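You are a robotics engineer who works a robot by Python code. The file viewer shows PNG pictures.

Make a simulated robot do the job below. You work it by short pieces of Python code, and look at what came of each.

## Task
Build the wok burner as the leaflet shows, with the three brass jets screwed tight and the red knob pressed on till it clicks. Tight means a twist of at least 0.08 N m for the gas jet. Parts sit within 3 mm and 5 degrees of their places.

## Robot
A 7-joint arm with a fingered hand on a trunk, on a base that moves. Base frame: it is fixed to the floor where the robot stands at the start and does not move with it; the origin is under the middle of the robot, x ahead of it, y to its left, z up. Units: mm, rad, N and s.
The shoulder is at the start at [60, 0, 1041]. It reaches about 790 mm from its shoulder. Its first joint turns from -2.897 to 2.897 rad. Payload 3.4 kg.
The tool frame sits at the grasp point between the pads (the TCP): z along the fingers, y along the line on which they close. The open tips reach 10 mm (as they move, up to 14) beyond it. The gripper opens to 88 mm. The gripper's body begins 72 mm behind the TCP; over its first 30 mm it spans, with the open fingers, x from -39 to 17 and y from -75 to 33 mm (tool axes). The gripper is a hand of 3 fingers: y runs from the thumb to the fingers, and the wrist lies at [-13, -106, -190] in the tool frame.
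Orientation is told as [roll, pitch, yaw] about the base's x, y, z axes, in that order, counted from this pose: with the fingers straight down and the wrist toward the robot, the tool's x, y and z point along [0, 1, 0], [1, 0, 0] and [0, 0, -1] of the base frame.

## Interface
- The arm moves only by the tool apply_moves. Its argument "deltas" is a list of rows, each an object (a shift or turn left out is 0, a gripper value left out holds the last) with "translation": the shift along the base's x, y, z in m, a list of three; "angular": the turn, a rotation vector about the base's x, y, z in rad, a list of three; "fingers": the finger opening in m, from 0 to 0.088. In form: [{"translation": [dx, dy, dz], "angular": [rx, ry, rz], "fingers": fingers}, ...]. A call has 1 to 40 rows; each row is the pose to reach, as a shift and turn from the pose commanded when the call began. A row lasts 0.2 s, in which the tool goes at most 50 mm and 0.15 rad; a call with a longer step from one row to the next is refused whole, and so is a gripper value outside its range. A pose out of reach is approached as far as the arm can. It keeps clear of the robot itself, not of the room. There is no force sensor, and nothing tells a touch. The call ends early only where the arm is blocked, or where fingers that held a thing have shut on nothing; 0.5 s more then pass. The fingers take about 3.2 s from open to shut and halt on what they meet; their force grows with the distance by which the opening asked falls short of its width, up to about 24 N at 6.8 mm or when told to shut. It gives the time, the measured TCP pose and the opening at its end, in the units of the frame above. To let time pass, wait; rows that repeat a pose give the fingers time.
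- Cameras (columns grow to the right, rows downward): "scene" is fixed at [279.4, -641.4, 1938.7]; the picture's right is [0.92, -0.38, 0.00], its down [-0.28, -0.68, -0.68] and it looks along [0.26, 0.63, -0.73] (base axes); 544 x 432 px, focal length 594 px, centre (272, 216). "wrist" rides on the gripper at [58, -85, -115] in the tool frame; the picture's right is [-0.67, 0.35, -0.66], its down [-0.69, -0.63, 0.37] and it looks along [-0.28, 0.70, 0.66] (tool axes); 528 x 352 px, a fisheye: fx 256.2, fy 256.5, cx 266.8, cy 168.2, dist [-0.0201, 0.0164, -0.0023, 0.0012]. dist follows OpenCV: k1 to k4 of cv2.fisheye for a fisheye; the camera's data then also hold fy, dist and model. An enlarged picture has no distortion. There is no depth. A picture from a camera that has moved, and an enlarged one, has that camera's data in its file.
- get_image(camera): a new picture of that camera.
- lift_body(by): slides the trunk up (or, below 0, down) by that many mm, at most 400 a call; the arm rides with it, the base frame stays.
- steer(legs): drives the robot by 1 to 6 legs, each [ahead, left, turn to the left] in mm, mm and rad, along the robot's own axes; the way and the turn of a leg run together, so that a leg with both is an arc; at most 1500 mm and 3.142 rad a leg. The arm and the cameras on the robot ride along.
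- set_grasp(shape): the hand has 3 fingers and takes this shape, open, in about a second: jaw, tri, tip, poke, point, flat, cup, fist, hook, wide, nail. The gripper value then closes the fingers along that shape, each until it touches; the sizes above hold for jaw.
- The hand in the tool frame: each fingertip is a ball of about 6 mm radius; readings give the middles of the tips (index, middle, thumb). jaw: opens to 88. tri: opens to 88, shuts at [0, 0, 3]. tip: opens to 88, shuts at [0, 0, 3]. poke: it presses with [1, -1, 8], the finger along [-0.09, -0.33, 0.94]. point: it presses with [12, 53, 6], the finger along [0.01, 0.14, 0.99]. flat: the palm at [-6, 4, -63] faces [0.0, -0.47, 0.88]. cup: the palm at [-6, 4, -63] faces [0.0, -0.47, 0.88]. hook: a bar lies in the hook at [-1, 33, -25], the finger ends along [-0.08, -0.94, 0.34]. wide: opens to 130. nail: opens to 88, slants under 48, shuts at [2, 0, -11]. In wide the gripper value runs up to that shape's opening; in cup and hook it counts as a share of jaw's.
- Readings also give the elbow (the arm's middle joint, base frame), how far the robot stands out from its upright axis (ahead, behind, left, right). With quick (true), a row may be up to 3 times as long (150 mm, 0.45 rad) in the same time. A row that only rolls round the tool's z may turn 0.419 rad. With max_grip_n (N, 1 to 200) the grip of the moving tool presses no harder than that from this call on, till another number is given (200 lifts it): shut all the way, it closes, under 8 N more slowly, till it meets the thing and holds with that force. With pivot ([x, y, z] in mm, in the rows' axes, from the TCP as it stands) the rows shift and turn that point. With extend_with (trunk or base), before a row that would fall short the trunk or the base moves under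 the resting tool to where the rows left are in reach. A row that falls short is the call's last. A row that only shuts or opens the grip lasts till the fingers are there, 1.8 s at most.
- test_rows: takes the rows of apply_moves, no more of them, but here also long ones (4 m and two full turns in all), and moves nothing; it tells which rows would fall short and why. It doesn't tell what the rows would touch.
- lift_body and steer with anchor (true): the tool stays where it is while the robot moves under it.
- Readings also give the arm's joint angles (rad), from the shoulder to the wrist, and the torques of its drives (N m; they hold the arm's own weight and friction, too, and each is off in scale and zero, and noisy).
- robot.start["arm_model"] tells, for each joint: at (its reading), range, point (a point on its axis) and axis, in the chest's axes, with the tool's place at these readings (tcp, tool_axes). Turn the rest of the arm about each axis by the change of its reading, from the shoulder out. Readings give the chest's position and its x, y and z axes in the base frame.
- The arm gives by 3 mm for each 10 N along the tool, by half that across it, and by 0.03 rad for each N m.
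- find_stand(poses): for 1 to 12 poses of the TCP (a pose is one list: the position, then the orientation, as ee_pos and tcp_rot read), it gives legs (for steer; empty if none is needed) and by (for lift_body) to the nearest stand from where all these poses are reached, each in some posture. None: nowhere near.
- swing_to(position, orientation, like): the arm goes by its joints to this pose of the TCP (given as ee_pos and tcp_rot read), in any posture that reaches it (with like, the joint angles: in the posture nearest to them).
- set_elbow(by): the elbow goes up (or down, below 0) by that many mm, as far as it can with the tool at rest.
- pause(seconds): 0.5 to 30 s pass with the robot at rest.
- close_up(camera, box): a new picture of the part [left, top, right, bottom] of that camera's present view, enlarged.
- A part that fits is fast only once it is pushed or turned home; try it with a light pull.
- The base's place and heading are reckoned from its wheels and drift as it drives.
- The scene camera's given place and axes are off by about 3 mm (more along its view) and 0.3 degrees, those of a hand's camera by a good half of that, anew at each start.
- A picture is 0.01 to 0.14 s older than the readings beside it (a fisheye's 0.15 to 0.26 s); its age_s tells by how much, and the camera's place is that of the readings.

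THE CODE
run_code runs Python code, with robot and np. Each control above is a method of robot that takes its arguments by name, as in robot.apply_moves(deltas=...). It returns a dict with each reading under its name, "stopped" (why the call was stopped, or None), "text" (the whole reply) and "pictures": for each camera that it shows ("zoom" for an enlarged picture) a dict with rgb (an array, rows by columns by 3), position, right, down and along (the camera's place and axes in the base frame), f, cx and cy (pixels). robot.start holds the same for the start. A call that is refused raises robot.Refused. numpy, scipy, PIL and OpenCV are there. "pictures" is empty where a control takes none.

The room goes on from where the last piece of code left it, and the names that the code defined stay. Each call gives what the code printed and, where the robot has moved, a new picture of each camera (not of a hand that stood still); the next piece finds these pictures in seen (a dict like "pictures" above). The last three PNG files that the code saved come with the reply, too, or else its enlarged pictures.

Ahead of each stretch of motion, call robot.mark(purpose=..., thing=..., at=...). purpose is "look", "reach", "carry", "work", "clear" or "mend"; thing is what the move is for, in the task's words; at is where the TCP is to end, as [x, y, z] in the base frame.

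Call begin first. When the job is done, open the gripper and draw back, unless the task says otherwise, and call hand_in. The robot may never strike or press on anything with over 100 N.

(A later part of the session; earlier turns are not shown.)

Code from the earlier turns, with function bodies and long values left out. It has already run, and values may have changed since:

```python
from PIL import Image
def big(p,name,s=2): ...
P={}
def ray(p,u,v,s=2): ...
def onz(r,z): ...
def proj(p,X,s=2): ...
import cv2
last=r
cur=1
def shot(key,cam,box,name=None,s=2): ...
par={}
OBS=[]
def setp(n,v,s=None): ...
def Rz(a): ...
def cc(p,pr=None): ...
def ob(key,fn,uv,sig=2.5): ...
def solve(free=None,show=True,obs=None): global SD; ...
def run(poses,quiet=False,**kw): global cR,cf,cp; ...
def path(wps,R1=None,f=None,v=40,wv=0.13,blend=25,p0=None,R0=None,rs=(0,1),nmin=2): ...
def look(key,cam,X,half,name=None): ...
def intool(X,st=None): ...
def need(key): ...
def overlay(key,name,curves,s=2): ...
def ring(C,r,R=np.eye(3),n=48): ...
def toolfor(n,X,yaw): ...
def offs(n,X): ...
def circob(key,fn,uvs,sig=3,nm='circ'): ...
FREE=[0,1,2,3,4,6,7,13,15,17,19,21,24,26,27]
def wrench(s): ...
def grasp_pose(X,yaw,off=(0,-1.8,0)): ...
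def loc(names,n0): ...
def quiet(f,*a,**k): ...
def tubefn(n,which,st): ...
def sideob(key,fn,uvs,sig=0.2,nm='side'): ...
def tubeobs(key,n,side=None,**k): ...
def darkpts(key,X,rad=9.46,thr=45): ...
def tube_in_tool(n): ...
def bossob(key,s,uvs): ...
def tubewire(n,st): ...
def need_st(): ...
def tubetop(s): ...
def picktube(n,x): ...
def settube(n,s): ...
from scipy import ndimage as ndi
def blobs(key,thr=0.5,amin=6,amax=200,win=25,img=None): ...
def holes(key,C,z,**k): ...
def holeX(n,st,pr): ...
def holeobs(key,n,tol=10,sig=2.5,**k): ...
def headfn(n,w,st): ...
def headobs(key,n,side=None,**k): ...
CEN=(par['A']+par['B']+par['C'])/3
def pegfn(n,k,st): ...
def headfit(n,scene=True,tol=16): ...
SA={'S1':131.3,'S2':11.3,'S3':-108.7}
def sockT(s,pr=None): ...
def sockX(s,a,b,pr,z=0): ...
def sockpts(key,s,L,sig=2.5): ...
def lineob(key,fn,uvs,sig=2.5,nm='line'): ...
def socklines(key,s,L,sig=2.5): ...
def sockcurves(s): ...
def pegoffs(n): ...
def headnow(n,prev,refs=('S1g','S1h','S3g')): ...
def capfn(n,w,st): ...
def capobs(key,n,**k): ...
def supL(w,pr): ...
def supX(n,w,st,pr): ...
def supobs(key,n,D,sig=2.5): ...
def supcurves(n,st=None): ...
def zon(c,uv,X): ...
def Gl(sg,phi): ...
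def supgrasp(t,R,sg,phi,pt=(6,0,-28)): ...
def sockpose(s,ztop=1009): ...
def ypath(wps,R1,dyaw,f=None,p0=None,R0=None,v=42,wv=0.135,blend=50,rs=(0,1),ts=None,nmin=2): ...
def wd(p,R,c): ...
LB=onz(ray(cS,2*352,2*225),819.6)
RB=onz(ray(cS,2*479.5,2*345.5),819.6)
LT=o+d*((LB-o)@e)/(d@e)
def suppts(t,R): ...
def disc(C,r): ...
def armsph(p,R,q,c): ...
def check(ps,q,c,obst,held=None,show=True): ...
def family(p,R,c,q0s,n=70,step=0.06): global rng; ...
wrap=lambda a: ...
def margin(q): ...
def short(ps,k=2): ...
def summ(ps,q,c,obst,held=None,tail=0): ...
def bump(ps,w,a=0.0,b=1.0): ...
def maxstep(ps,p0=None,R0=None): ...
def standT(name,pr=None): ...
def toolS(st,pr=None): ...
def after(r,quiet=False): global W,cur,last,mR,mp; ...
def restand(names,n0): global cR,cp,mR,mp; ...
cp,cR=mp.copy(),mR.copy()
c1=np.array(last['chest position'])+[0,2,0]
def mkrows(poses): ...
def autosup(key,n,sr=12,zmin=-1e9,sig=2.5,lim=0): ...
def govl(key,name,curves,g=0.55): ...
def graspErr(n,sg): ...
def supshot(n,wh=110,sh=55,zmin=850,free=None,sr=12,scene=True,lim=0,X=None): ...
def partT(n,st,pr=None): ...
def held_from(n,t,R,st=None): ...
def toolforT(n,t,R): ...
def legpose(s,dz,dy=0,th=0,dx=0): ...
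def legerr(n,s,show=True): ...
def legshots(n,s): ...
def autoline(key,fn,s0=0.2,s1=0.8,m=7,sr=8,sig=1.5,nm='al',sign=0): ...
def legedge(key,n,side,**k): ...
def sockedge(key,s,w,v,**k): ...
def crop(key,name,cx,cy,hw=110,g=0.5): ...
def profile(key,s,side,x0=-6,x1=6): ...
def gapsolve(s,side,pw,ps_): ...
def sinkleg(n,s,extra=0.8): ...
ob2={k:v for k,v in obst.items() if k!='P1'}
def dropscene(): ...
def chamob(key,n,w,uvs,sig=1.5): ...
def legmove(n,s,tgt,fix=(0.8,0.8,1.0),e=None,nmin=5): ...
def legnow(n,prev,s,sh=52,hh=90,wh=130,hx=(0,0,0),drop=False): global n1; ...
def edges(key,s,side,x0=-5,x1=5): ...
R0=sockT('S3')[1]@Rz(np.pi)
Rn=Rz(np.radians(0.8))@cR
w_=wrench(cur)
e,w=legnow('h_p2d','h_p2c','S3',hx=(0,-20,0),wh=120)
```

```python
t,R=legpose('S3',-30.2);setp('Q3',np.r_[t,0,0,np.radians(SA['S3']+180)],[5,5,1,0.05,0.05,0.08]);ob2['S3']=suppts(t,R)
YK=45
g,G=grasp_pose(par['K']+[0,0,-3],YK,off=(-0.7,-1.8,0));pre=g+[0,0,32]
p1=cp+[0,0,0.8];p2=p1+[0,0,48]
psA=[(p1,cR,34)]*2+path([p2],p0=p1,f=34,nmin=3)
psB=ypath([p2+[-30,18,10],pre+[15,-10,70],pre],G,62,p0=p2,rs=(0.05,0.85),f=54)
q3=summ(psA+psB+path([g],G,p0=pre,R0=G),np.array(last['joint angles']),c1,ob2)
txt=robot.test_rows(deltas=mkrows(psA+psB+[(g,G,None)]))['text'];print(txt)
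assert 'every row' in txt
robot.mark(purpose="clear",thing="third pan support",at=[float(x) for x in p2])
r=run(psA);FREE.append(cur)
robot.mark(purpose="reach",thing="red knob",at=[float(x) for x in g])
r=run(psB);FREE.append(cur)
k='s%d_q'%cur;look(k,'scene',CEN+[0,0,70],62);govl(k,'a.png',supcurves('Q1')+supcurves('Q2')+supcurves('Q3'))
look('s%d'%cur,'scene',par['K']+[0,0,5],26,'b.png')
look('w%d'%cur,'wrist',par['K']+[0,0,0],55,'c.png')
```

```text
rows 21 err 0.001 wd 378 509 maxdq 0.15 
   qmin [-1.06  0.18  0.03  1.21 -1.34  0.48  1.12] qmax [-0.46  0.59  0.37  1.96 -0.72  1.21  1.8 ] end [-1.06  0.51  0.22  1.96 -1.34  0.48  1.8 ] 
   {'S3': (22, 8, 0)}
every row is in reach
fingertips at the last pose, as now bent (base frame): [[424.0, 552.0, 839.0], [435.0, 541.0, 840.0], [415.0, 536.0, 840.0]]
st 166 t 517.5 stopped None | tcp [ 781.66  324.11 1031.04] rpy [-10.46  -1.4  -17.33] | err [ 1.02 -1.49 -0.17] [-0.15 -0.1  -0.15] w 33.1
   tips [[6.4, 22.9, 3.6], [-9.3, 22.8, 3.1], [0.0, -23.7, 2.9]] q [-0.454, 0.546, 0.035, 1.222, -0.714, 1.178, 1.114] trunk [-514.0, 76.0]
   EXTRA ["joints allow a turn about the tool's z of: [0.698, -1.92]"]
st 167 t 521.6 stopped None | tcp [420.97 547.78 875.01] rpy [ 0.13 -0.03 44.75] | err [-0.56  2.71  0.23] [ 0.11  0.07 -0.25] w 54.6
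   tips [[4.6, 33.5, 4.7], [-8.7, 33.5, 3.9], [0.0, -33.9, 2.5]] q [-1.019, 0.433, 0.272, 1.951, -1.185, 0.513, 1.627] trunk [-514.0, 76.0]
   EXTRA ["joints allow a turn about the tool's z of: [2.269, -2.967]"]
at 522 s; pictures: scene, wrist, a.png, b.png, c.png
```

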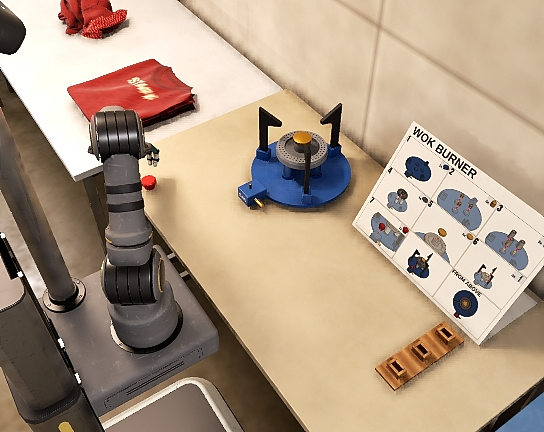

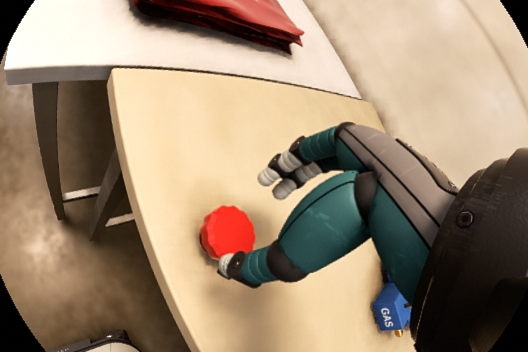

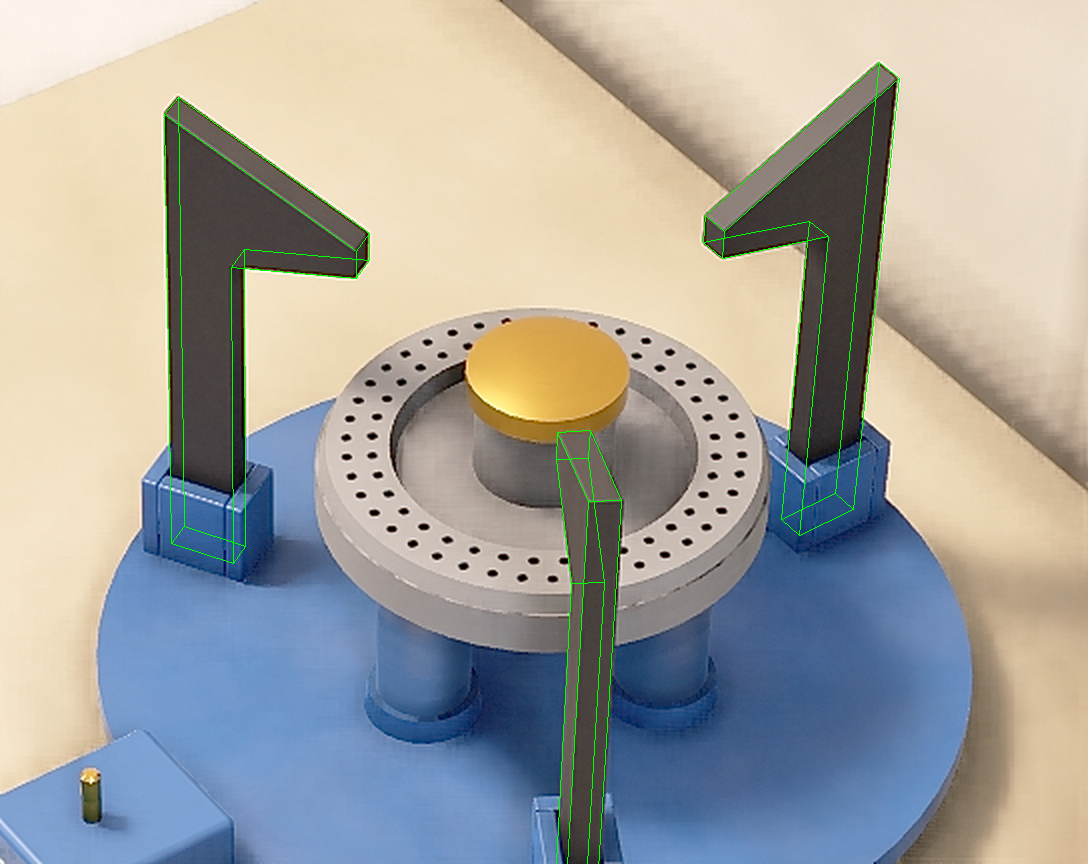

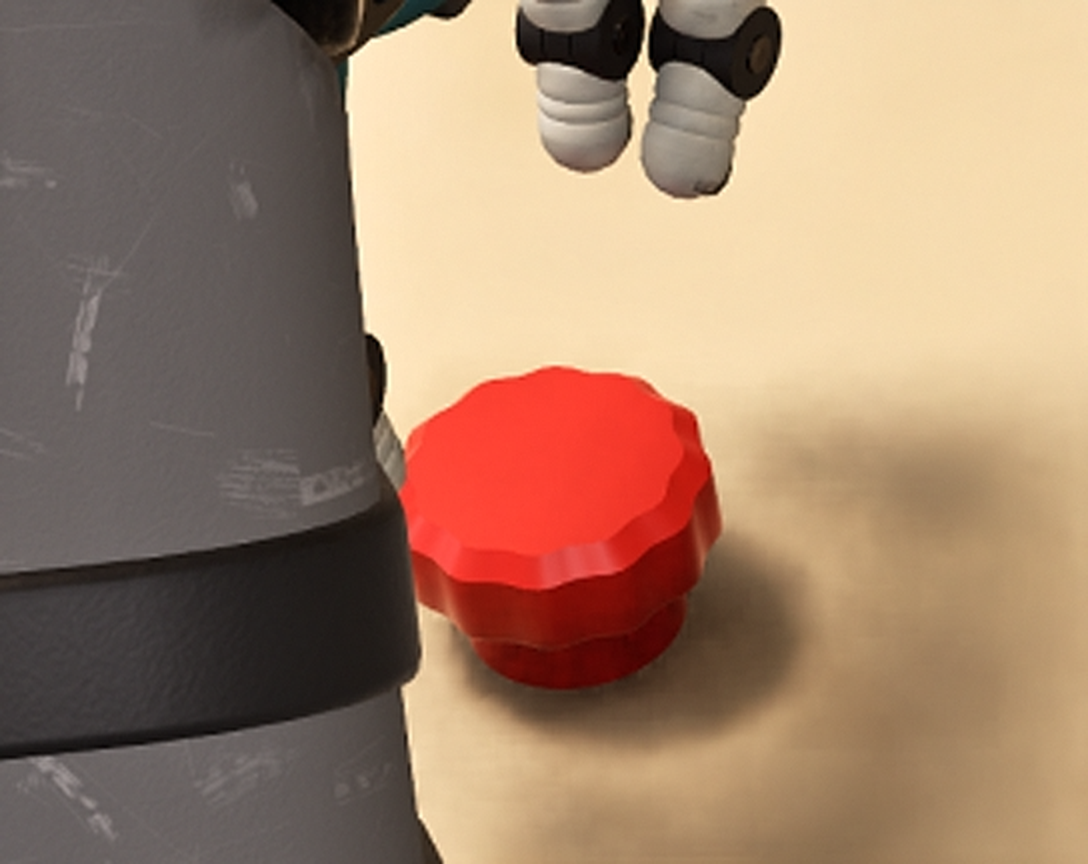

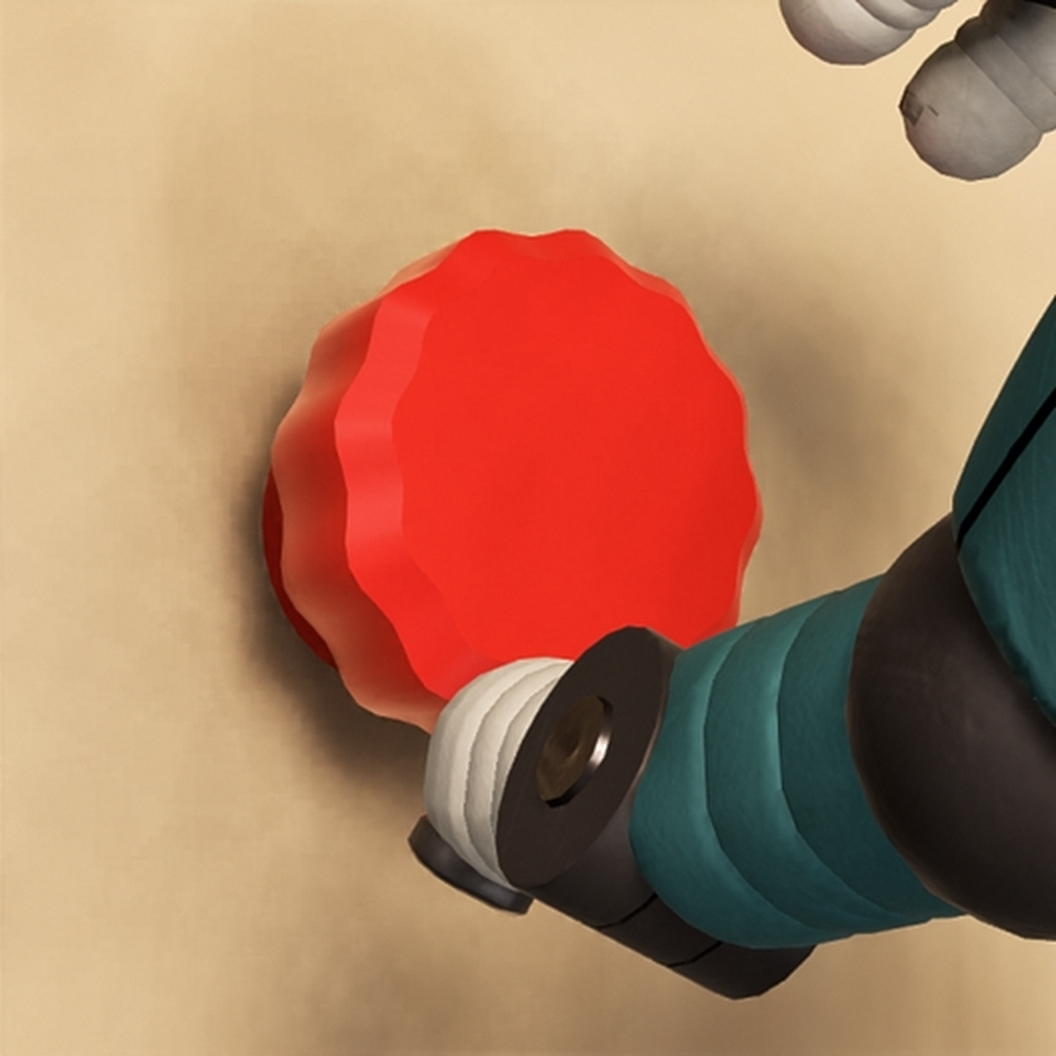

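```python
setp('kd',[12.5,12,23,26,18.5,16,0.03],[3,3,3,3,3,3,0.02])   # neck r, z lo, z mid, z top, R, R top, wave
def knobring(n,w,st,pr,m=240):
    t,R=partT(n,st,pr);d=pr['kd'];a=np.linspace(0,2*np.pi,m+1)
    z,r={'neck':(0,d[0]),'lo':(d[1],d[4]),'mid':(d[2],d[4]),'top':(d[3],d[5])}[w];r=r*(1+(w!='neck')*d[6]*np.cos(12*a))
    return t+np.c_[r*np.cos(a),r*np.sin(a),np.full(m+1,z)]@R.T
def knobobs(key,n,sig=2.0,**k):
    need(key);st=P[key]['st']
    for w,uvs in k.items():
        def f(pr,c,w=w,uvs=np.array(uvs,float)):
            u=proj(c,knobring(n,w,st,pr));mid=(u[1:]+u[:-1])/2;j=np.linalg.norm(uvs[:,None]-mid,axis=2).argmin(1)
            t=u[j+1]-u[j];t/=np.linalg.norm(t,axis=1)[:,None];e=uvs-u[j];return (e[:,0]*t[:,1]-e[:,1]*t[:,0])/sig
        OBS.append((key,n+w,f))
def knobcurves(n,st=None): return [knobring(n,w,st or cur,par) for w in('neck','lo','mid','top')]
X=onz(ray(cc(P['s167']),530,589),842.6)-par['K'];a0=np.arctan2(X[1],X[0])%(np.pi/6)
setp('knob',[*par['K'][:2],819.6,0,0,a0],[5,5,0.3,0.002,0.002,0.09])
nK=len(OBS)
knobobs('s167','knob',top=[(555,366),(490,381),(590,372),(625,375),(684,447),(665,478),(660,503),(630,521),(600,545),(570,545),(530,557),(495,549),(460,547),(435,530),(420,515)],mid=[(710,470),(693,505),(685,530),(650,548),(615,573),(575,579),(530,589),(490,581),(455,579),(430,560),(697,420)],lo=[(722,525),(702,570),(690,592),(660,607),(625,635),(580,641),(535,650),(490,641),(465,635),(440,614)],neck=[(570,689),(500,675),(650,666),(687,610)])
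knobobs('w167','knob',mid=[(490,230),(532,236),(572,229),(630,266),(680,293),(440,264),(385,297),(368,355),(335,425),(346,490),(347,555),(385,620),(420,680),(763,515)],top=[(393,425),(402,490),(404,535),(420,360),(432,317),(470,281),(520,254),(590,252)],lo=[(272,455),(282,520),(285,590),(325,650),(355,703),(303,385),(318,335)],neck=[(262,520),(275,590),(305,643)])
loc(['knob','kd','n167'],nK);print(par['knob'][:3],np.degrees(par['knob'][5]),par['kd'],par['kd'][6],par['n167'],intool(par['knob'][:3]),toolS(cur)[0]-cp)
overlay('w167','c.png',knobcurves('knob'));overlay('s167','b.png',knobcurves('knob'))
# leaflet, rectified
def rectify(key,cpx,half,name):
    c=cc(P[key]);e1=(RB-LB)/np.linalg.norm(RB-LB);e2=(LT-LB)/np.linalg.norm(LT-LB);nn=np.cross(e1,e2);o,d=ray(c,*cpx);X0=o+d*((LB-o)@nn)/(d@nn)
    s=np.linspace(-half,half,1000);q=proj(c,X0+s[None,:,None]*e1-s[:,None,None]*e2,1)-0.5
    Image.fromarray(cv2.remap(P[key]['rgb'],q[...,0].astype(np.float32),q[...,1].astype(np.float32),cv2.INTER_CUBIC)).save(name)
rectify('s_l7',(360,470),20,'a.png')
```

```text
rms 0.83 bad []
[421.63 543.   819.62] 10.304822460017908 [13.95 13.69 23.94 27.26 19.93 17.12  0.03] 0.025766779243893652 [-1.74 -0.7  -1.08 -0.    0.   -0.  ] [-4.79 -0.91 54.13] [-2.47  1.91 -1.02]
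at 522 s; pictures: c.png, b.png, a.png
```

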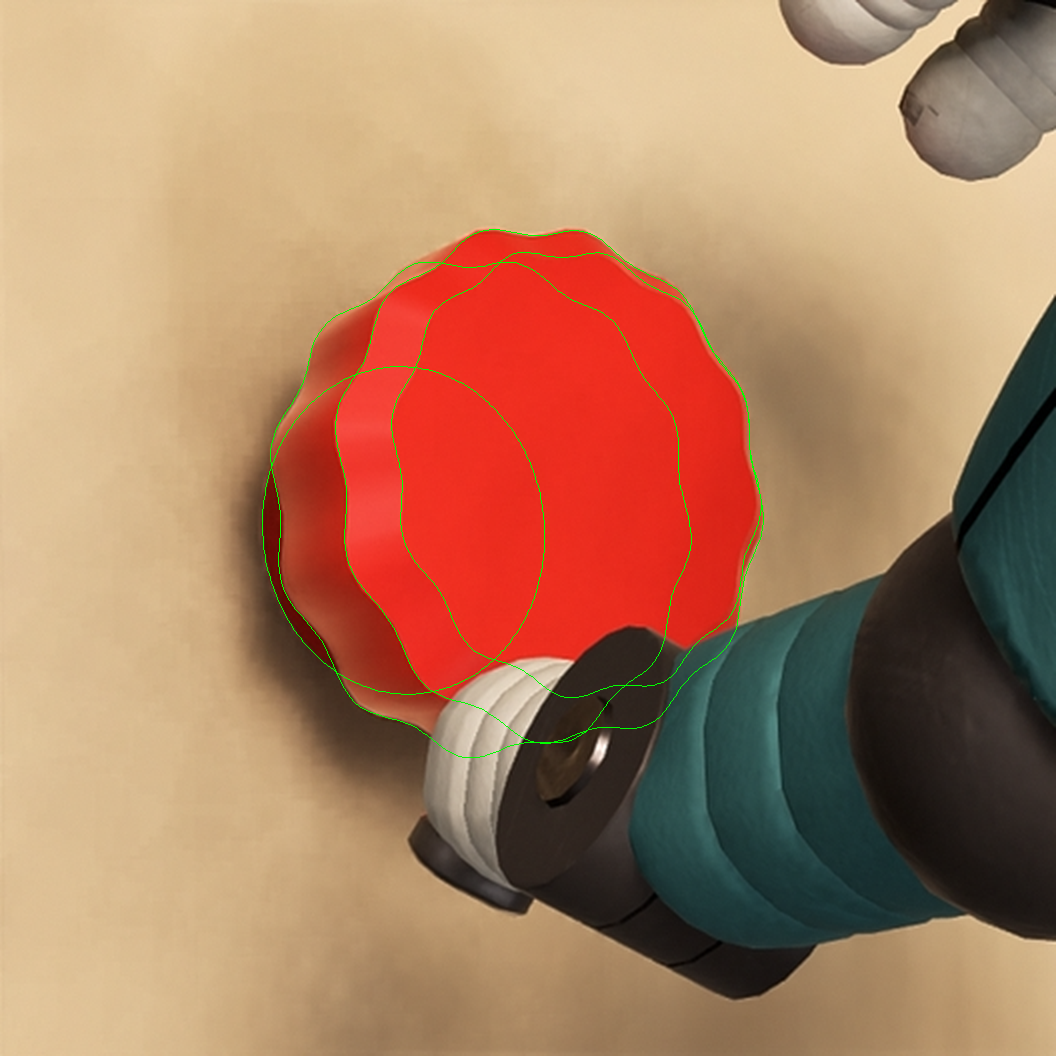

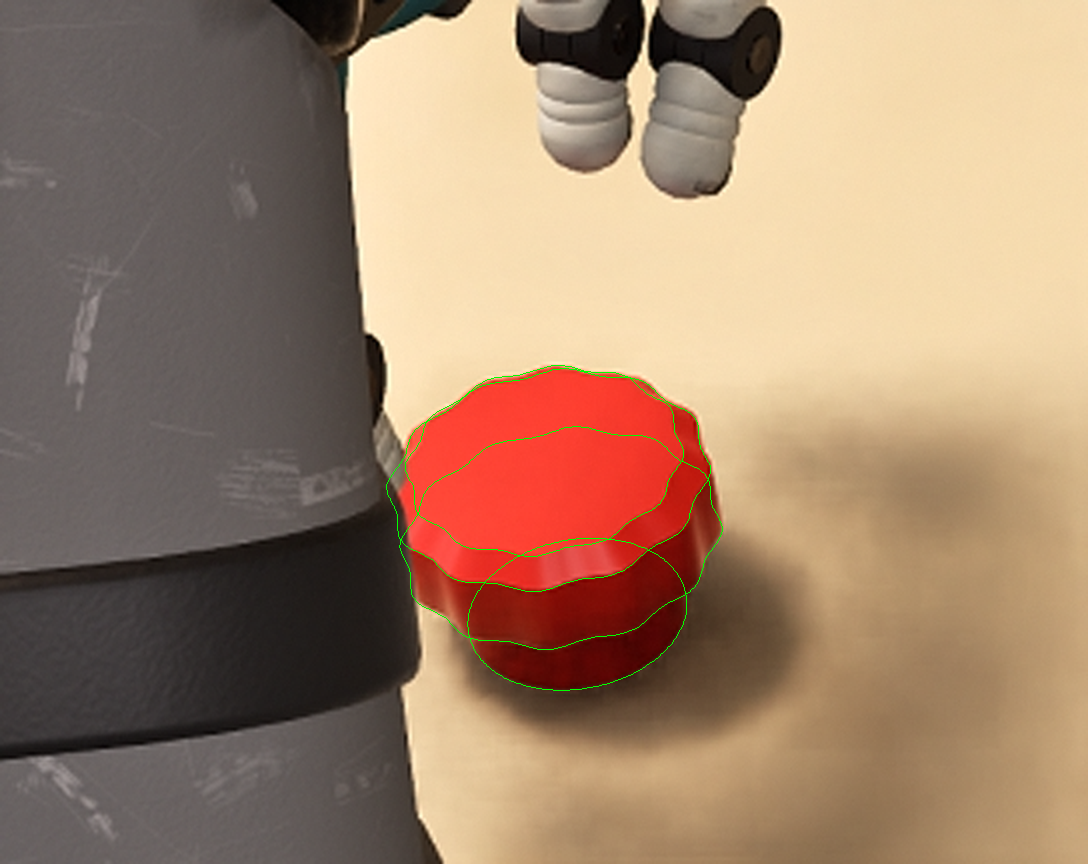

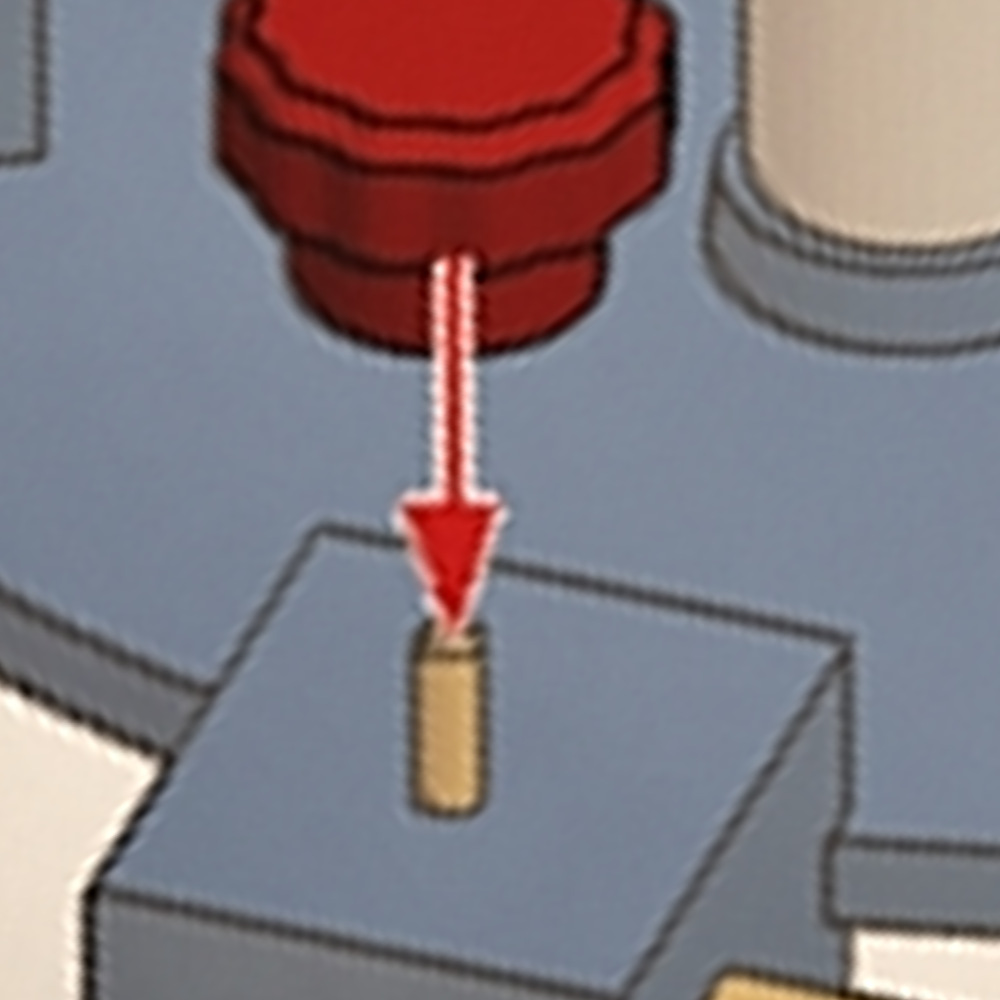

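```python
TGK=np.array([-1.8,-0.6,22.3])
x=intool(par['knob'][:3]);d=toolS(cur)[1]@(x-TGK)+0.6*(toolS(cur)[0]-cp-np.array([-1.2,-0.3,-0.3]))
r=run(path([cp+d*[1,1,0.35],cp+d],nmin=5,blend=6));FREE.append(cur)
def autoknob(key,n,sr=14,sig=2.0,step=3):
    p=P[key];st=p['st'];need(key);c=cc(p);a=ndi.gaussian_filter(p['rgb'].astype(float),(0.6,0.6,0));Hh,Ww=a.shape[:2]
    red=(a[...,0]-a[...,1])/(a[...,0]+a[...,1]+12)
    ws=('neck','lo','mid','top');uv={w:proj(c,knobring(n,w,st,par)) for w in ws};M=np.zeros((4*Hh,4*Ww),np.uint8)
    t,R=partT(n,st);n2=proj(c,knobring(n,'neck',st,par)+R[:,2]*par['kd'][1])
    for A,B in((uv['neck'],n2),(uv['lo'],uv['mid']),(uv['mid'],uv['top'])):
        for Z_ in(A,B): cv2.fillPoly(M,[np.int32(2*Z_)],1)
        for i in range(len(A)-1): cv2.fillPoly(M,[np.int32(2*np.array([A[i],A[i+1],B[i+1],B[i]]))],1)
    ss=np.arange(-sr-8,sr+8.1,0.5);D={}
    for w in ws:
        U_=uv[w];ce=U_.mean(0);L=[]
        for i in range(1,240,step):
            u=U_[i];tg=U_[i+1]-U_[i-1];o=np.array([tg[1],-tg[0]])/np.linalg.norm(tg);o*=np.sign(o@(u-ce));v=2*(u+1.5*o)
            if not(30<u[0]<2*Ww-30 and 30<u[1]<2*Hh-30) or M[int(v[1]),int(v[0])]: continue
            q=(u+np.outer(ss,o))/2-0.5;pr_=ndi.map_coordinates(red,[q[:,1],q[:,0]],order=1)
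            col=np.stack([ndi.map_coordinates(a[...,k],[q[:,1],q[:,0]],order=1) for k in range(3)],1);gr=np.linalg.norm(np.gradient(col,axis=0),axis=1)
            I=[j for j in range(16,len(ss)-16) if gr[j]>=gr[j-1] and gr[j]>gr[j+1] and pr_[j-14:j-6].mean()>0.27 and pr_[j+7:j+14].mean()<0.17 and gr[j]>2]
            if I: j=max(I,key=lambda j:gr[j]);wt=gr[j-3:j+4]**2;L.append(u+o*(ss[j-3:j+4]@wt/wt.sum()))
        if L: D[w]=L
    knobobs(key,n,sig,**D);p['pts']=D;return {w:len(v) for w,v in D.items()}
def knobfit(keys,n,free,srs=(24,8,4),keep=None):
    for s_ in srs:
        n0=len(OBS);cnt=[autoknob(k,n,s_) for k in keys];(loc if s_==srs[-1] else lambda *a:quiet(loc,*a))(free,n0 if keep is None else keep)
        if s_!=srs[-1]: del OBS[n0:]
    print(cnt,n,par[n][:3],np.degrees(par[n][3:]))
k='w%d'%cur;look(k,'wrist',par['knob'][:3]+[0,0,18],58);setp('n%d'%cur,par['n167'],[1.5,1.5,1.5,0.002,0.002,0.002])
knobfit([k],'knob',['n%d'%cur]);x=intool(par['knob'][:3]);print(x);govl(k,'c.png',knobcurves('knob'),1)
```

```text
st 168 t 523.1 stopped None | tcp [425.32 544.94 842.06] rpy [-0.   -0.04 44.93] | err [ 2.76  0.85 -0.45] [ 0.02 -0.03 -0.07] w 54.6
   tips [[4.6, 33.5, 4.7], [-8.7, 33.5, 3.9], [0.0, -33.9, 2.5]] q [-1.066, 0.506, 0.204, 1.965, -1.344, 0.461, 1.798] trunk [-514.0, 76.0]
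   EXTRA ["joints allow a turn about the tool's z of: [2.443, -0.524]"]
rms 1.04 bad []
[{'neck': 2, 'lo': 8, 'mid': 16, 'top': 19}] knob [421.63 543.   819.62] [-0.03 -0.02 10.3 ]
[ 0.35 -1.21 22.62]
at 523 s; pictures: scene, wrist, c.png
```

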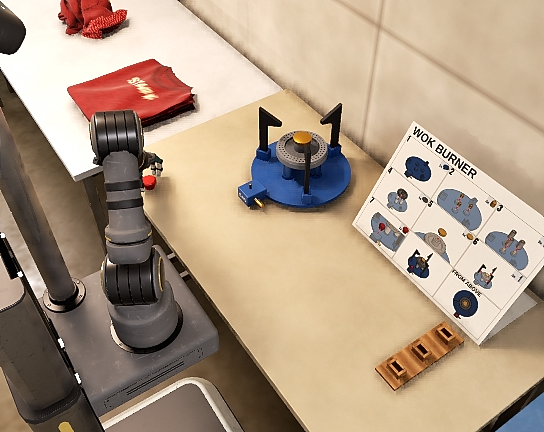

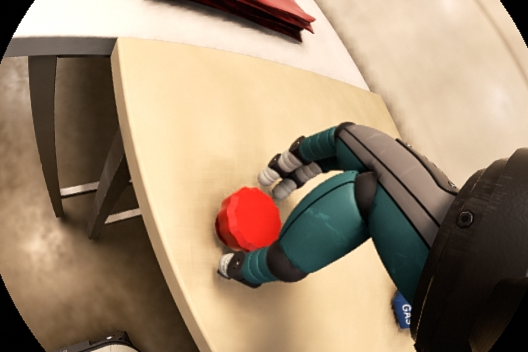

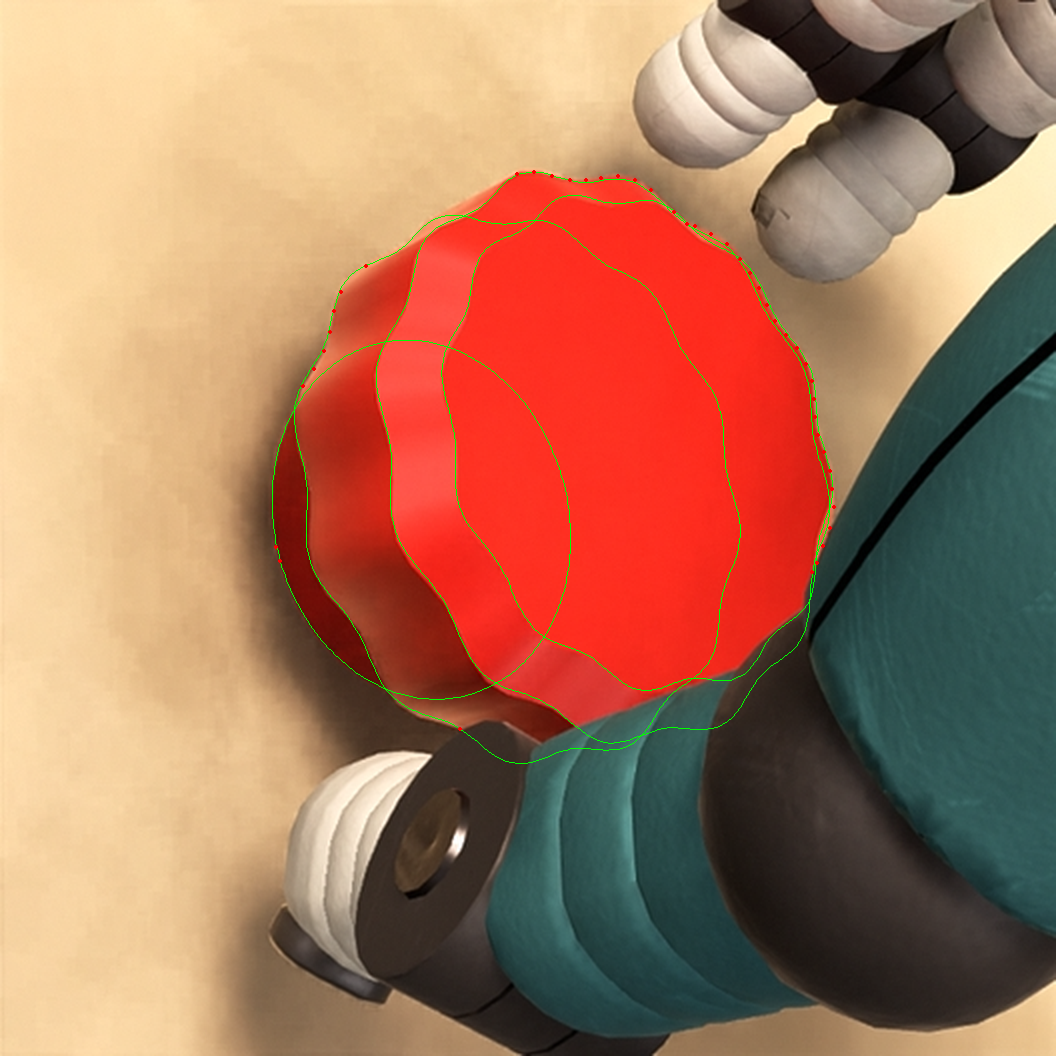

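```python
d=toolS(cur)[1]@(x-TGK)*0.8
r=run([(cp+d,cR,None),(cp+d,cR,0)],max_grip_n=7.5)
held_from('h_k',*partT('knob',cur));par['h_k'][:3]=[-0.8,-1.5,-22.4];setp('h_k',par['h_k'],[3,3,1,0.05,0.05,0.09]);par['n%d'%cur][:]=par['n168']
k='w%d'%cur;look(k,'wrist',par['knob'][:3]+[0,0,18],58)
knobfit([k],'h_k',['h_k']);govl(k,'c.png',knobcurves('h_k'),1)
look('s%d'%cur,'scene',par['K']+[0,0,5],26,'b.png')
```

```text
st 169 t 524.7 stopped None | tcp [423.98 546.11 840.43] rpy [ 0.08 -0.01 44.87] | err [ 2.98  1.14 -1.83] [ 0.06  0.05 -0.13] w 33.9
   tips [[5.1, 22.2, 3.0], [-8.9, 22.6, 2.8], [-0.4, -24.9, 3.1]] q [-1.073, 0.513, 0.206, 1.96, -1.344, 0.468, 1.801] trunk [-514.0, 76.0]
   EXTRA ["joints allow a turn about the tool's z of: [2.269, -0.524]"]
rms 0.67 bad []
[{'neck': 7, 'lo': 6, 'mid': 13, 'top': 15}] h_k [ -0.32  -2.02 -21.29] [  2.93  -0.24 -32.46]
at 525 s; pictures: scene, wrist, c.png, b.png
```

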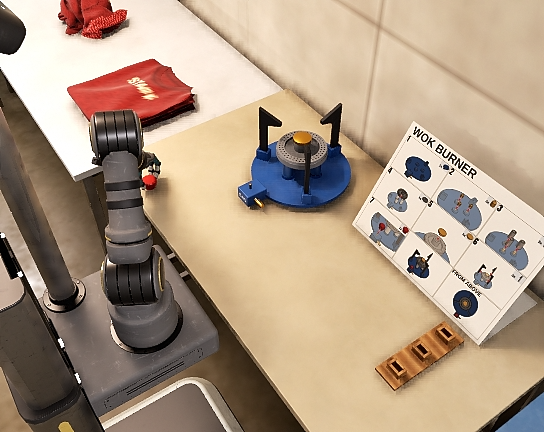

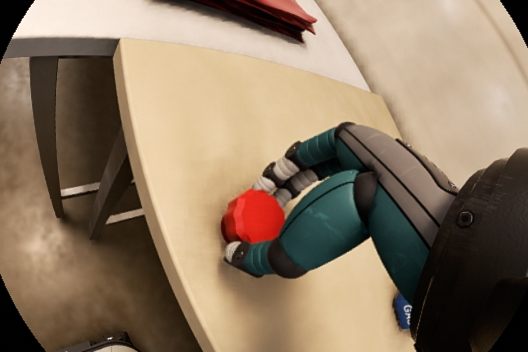

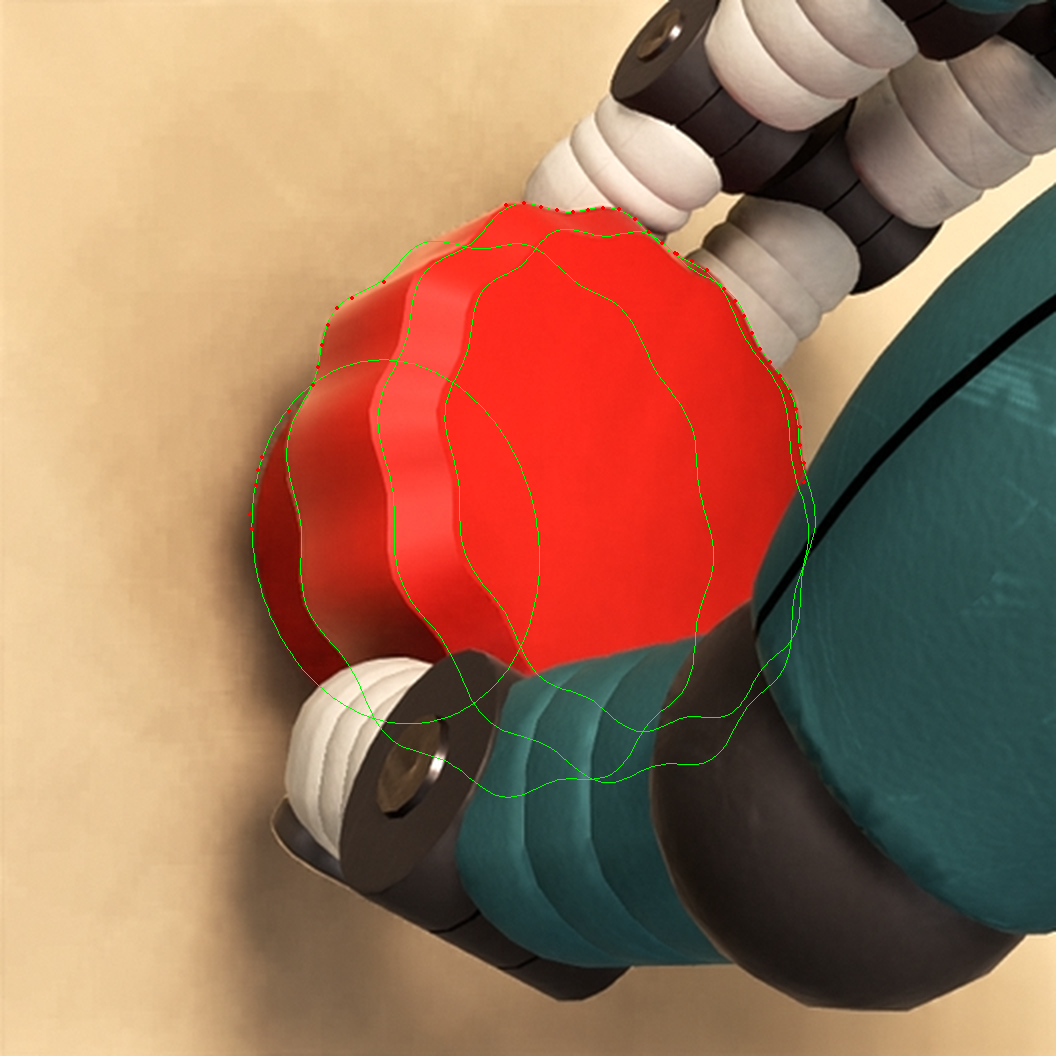

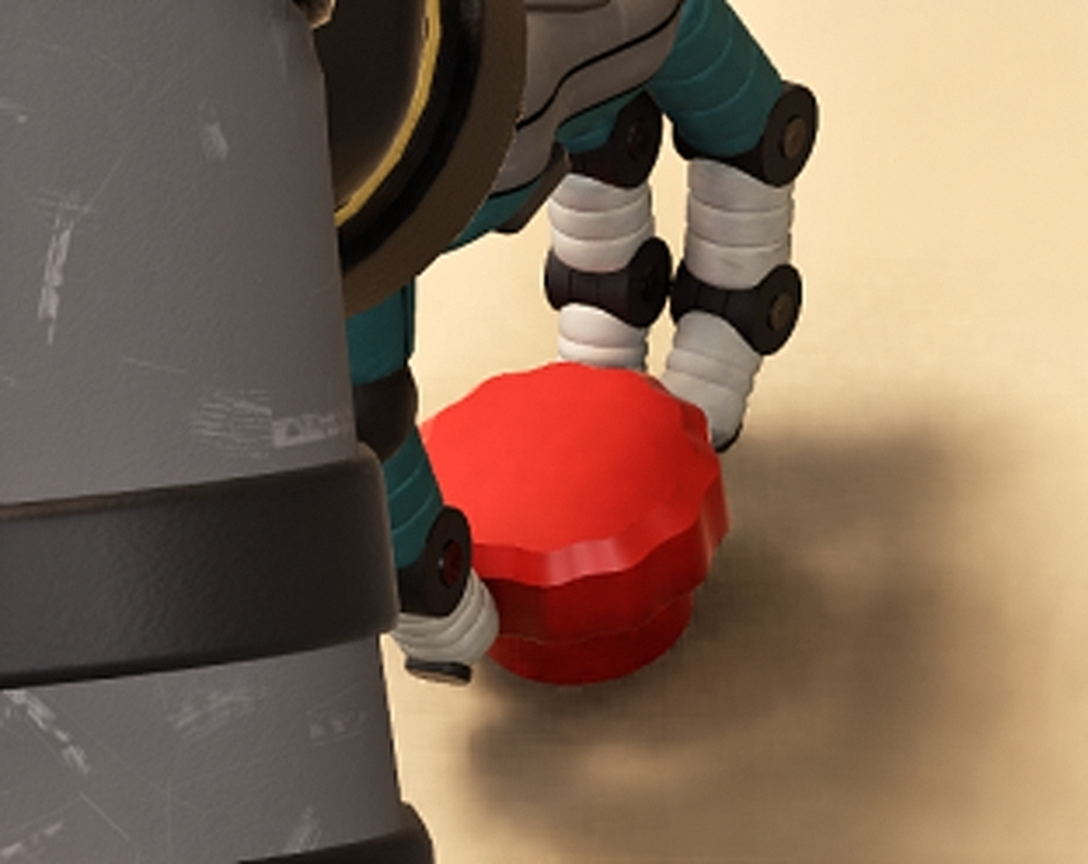

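```python
n0=len(OBS);autoknob('w169','h_k',5)
knobobs('w169','h_k',mid=[(369,412),(386,490),(389,565),(420,622),(397,335),(410,278)],top=[(437,412),(452,485),(455,545),(495,612),(463,335),(475,290)],lo=[(287,445),(301,530),(303,600)],neck=[(252,530),(270,620),(305,673)])
loc(['h_k'],n0);print(par['h_k'][:3],np.degrees(par['h_k'][3:]))
n0=len(OBS);ob('s_sp2','SP',(539,366),1.5);ob('w162_sp','SP',(529,345),1.5);setp('SP',par['SP'],1);loc(['SP'],n0);SP=par['SP'].copy();print(SP)
print('valve top',zon(cc(P['s_sp2']),(543,480),SP))
yk=12.8-(np.degrees(par['h_k'][5])+30)
g,G=toolfor('h_k',SP+[0,0,9],yk);print(yk,g)
robot.mark(purpose="carry",thing="red knob",at=[float(x) for x in g-[0,0,22]])
ps=path([cp+[3,-2,75],g+[-10,6,35],g],G,v=36,blend=40,rs=(0.15,0.85))
summ(ps+[(g-[0,0,30],G,None)],np.array(last['joint angles']),c1,ob2)
r=run(ps);FREE.append(cur)
look('s%d'%cur,'scene',SP+[0,0,14],22,'b.png')
look('w%d'%cur,'wrist',SP+[0,0,18],70,'c.png')
k='w%d_h'%cur;look(k,'wrist',par['head2'][:3]+[0,0,-15],90,'a.png')
```

```text
rms 0.99 bad [('w169', 'h_klo', 1.8)]
[ -0.2   -2.2  -21.32] [  1.98  -0.85 -32.92]
rms 0.95 bad []
[654.76 392.11 877.78]
valve top [654.49 392.21 859.8 ]
15.715607184418136 [654.46 395.08 908.01]
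 rows 13 err 0.000 wd 367 380 maxdq 0.14 
   qmin [-1.05  0.23  0.03  1.94 -1.28  0.42  1.22] qmax [-0.57  0.48  0.32  2.01 -0.81  0.59  1.73] end [-0.63  0.39  0.03  1.97 -1.01  0.42  1.41] 
   {'burn': (40, 7, 12)}
st 170 t 527.8 stopped None | tcp [655.84 395.58 909.78] rpy [-2.09  0.69 15.81] | err [1.38 0.49 1.77] [-0.07 -0.18  0.11] w 33.7
   tips [[5.1, 22.2, 3.0], [-8.9, 22.6, 2.8], [-1.3, -25.4, 1.9]] q [-0.581, 0.319, 0.075, 1.957, -0.885, 0.476, 1.257] trunk [-514.0, 76.0]
   EXTRA ["joints allow a turn about the tool's z of: [2.094, -0.349]"]
at 528 s; pictures: scene, wrist, b.png, c.png, a.png
```

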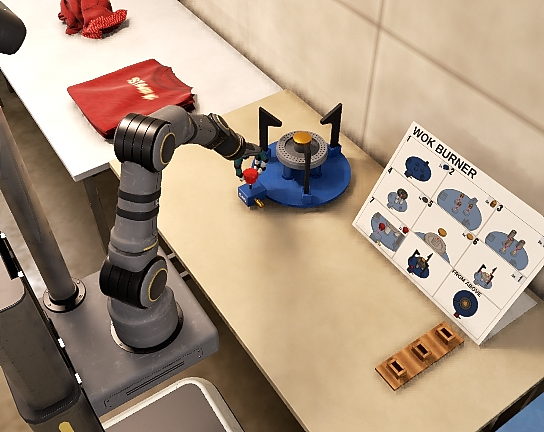

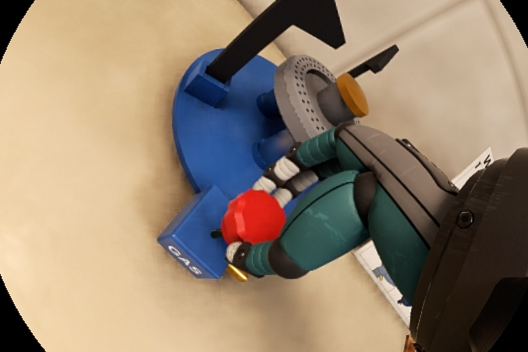

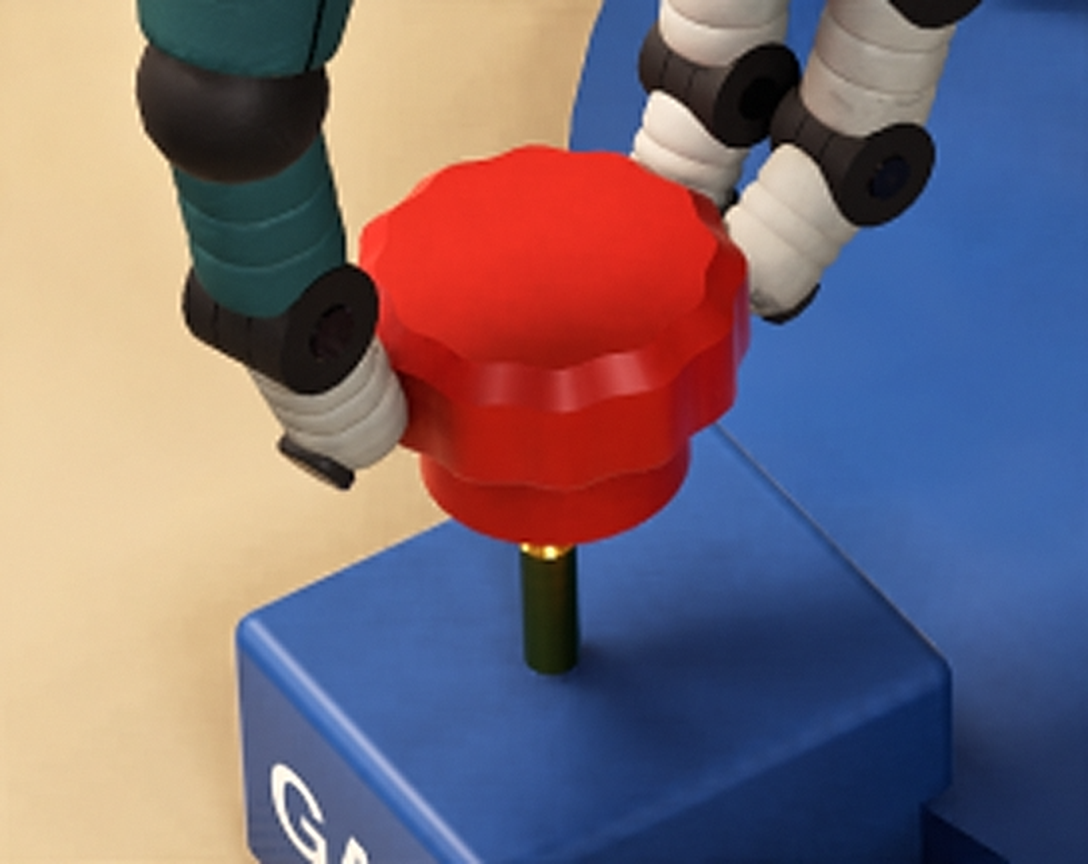

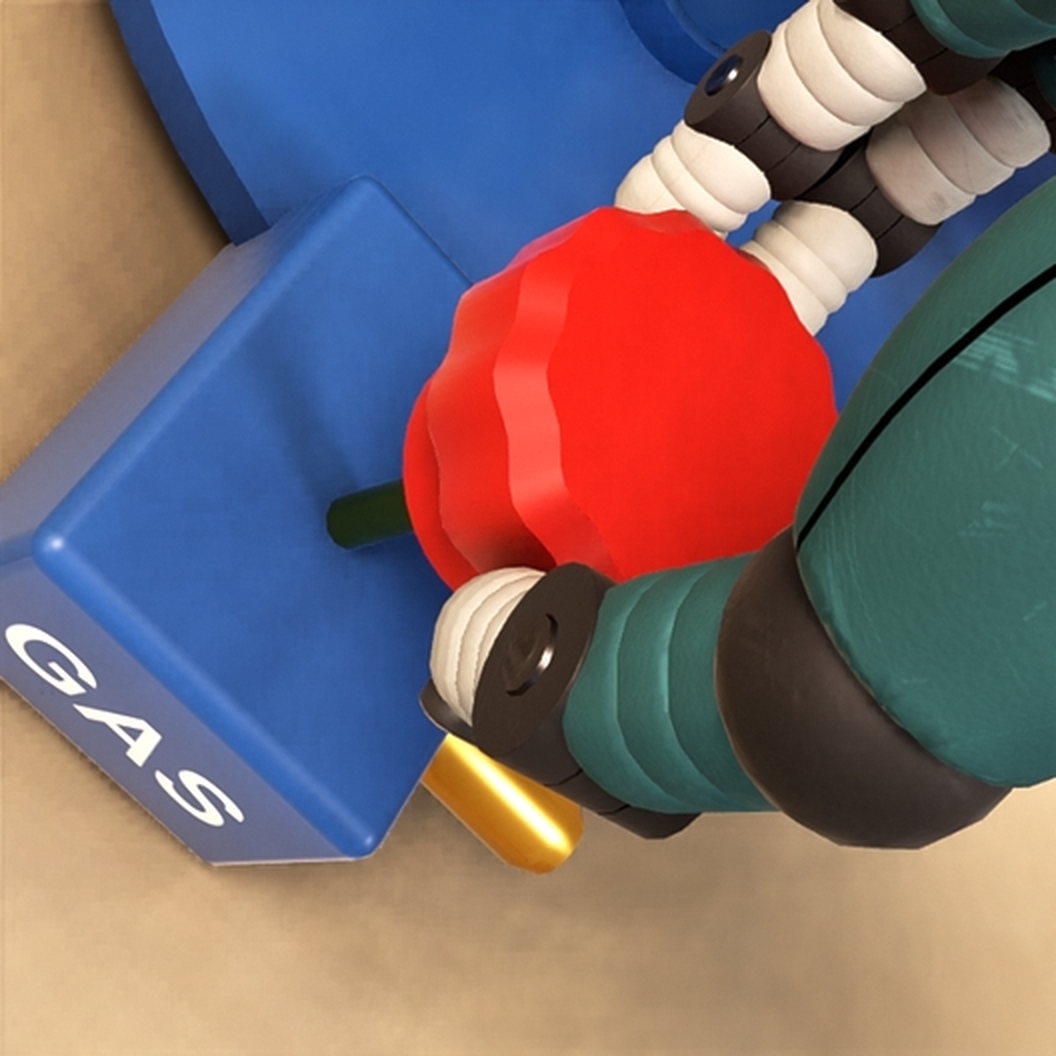

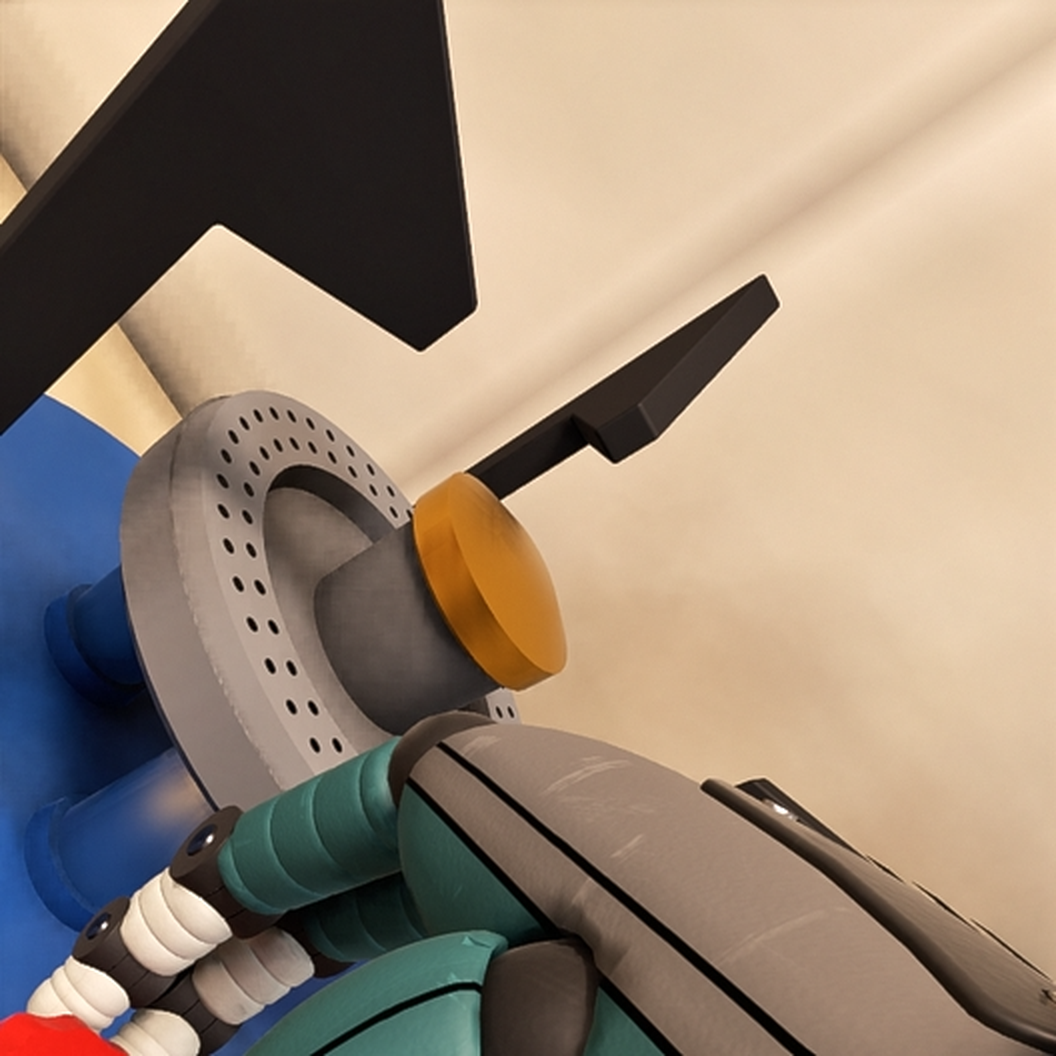

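```python
setp('h_kb',par['h_k'],[2,2,1,0.05,0.05,0.09]);setp('n170',np.zeros(6),[1.5,1.5,1.5,0.002,0.002,0.002]);setp('spr',[3.0],0.3)
spfn=lambda pr:(SP-[0,0,18],np.eye(3),pr['spr'][0])
n1=len(OBS)
holeobs('w170_h','head2',tol=12,amin=5,thr=0.55)
sideob('w170',spfn,[(355,492),(395,481),(365,545),(405,533)],0.12);circob('w170',spfn,[(326,518),(333,538)],2)
knobobs('w170','h_kb',mid=[(493,380),(507,440),(509,503),(537,550),(515,315),(527,266)],top=[(547,378),(560,440),(563,488),(597,543),(568,315),(578,277)],lo=[(426,408),(438,475),(440,530)])
knobobs('s170','h_kb',mid=[(455,399),(505,405),(558,412),(610,397),(660,389),(700,352),(731,331),(749,270)],top=[(467,360),(510,363),(556,369),(645,347),(703,303),(718,240)],lo=[(460,478),(505,484),(560,490),(615,476),(660,468),(735,402)])
loc(['n170','h_kb','spr'],n1)
knobfit(['w170','s170'],'h_kb',['n170','h_kb','spr'],srs=(8,4),keep=n1)
solve(['n170','h_kb','spr','kd','knob','n167'],obs=[o for o in OBS[nK:] if '167' in o[0]]+OBS[n1:]);print(par['kd'],par['spr'],par['h_kb'][:3],np.degrees(par['h_kb'][3:]))
offs('h_kb',SP);print('real-cmd',toolS(cur)[0]-cp,'angle',np.degrees(np.arctan2(*partT('h_kb',cur)[1][1::-1,0]))%30)
spc=[ring(SP-[0,0,18],3),ring(SP-[0,0,1],3)]
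govl('w170','c.png',knobcurves('h_kb')+spc,1);govl('s170','b.png',knobcurves('h_kb')+spc,1)
```

```text
w170_h 82 matched 39 mean [-3.4  -0.15] sd [0.72 0.42]
rms 0.48 bad []
rms 0.67 bad []
[{'neck': 22, 'lo': 12, 'mid': 13, 'top': 15}, {'neck': 40, 'lo': 14, 'mid': 21, 'top': 22}] h_kb [ -0.35  -3.29 -21.2 ] [  0.47   0.05 -32.74]
rms 0.63 bad []
[13.99 13.77 24.03 27.13 20.04 17.08  0.03] [2.85] [ -0.47  -3.34 -21.04] [  0.44   0.01 -32.72]
h_kb offset [ 0.66 -1.19 11.64] lean [0.06 1.77]
real-cmd [ 0.47 -0.02  2.3 ] angle 13.102680785683269
at 528 s; pictures: c.png, b.png
```

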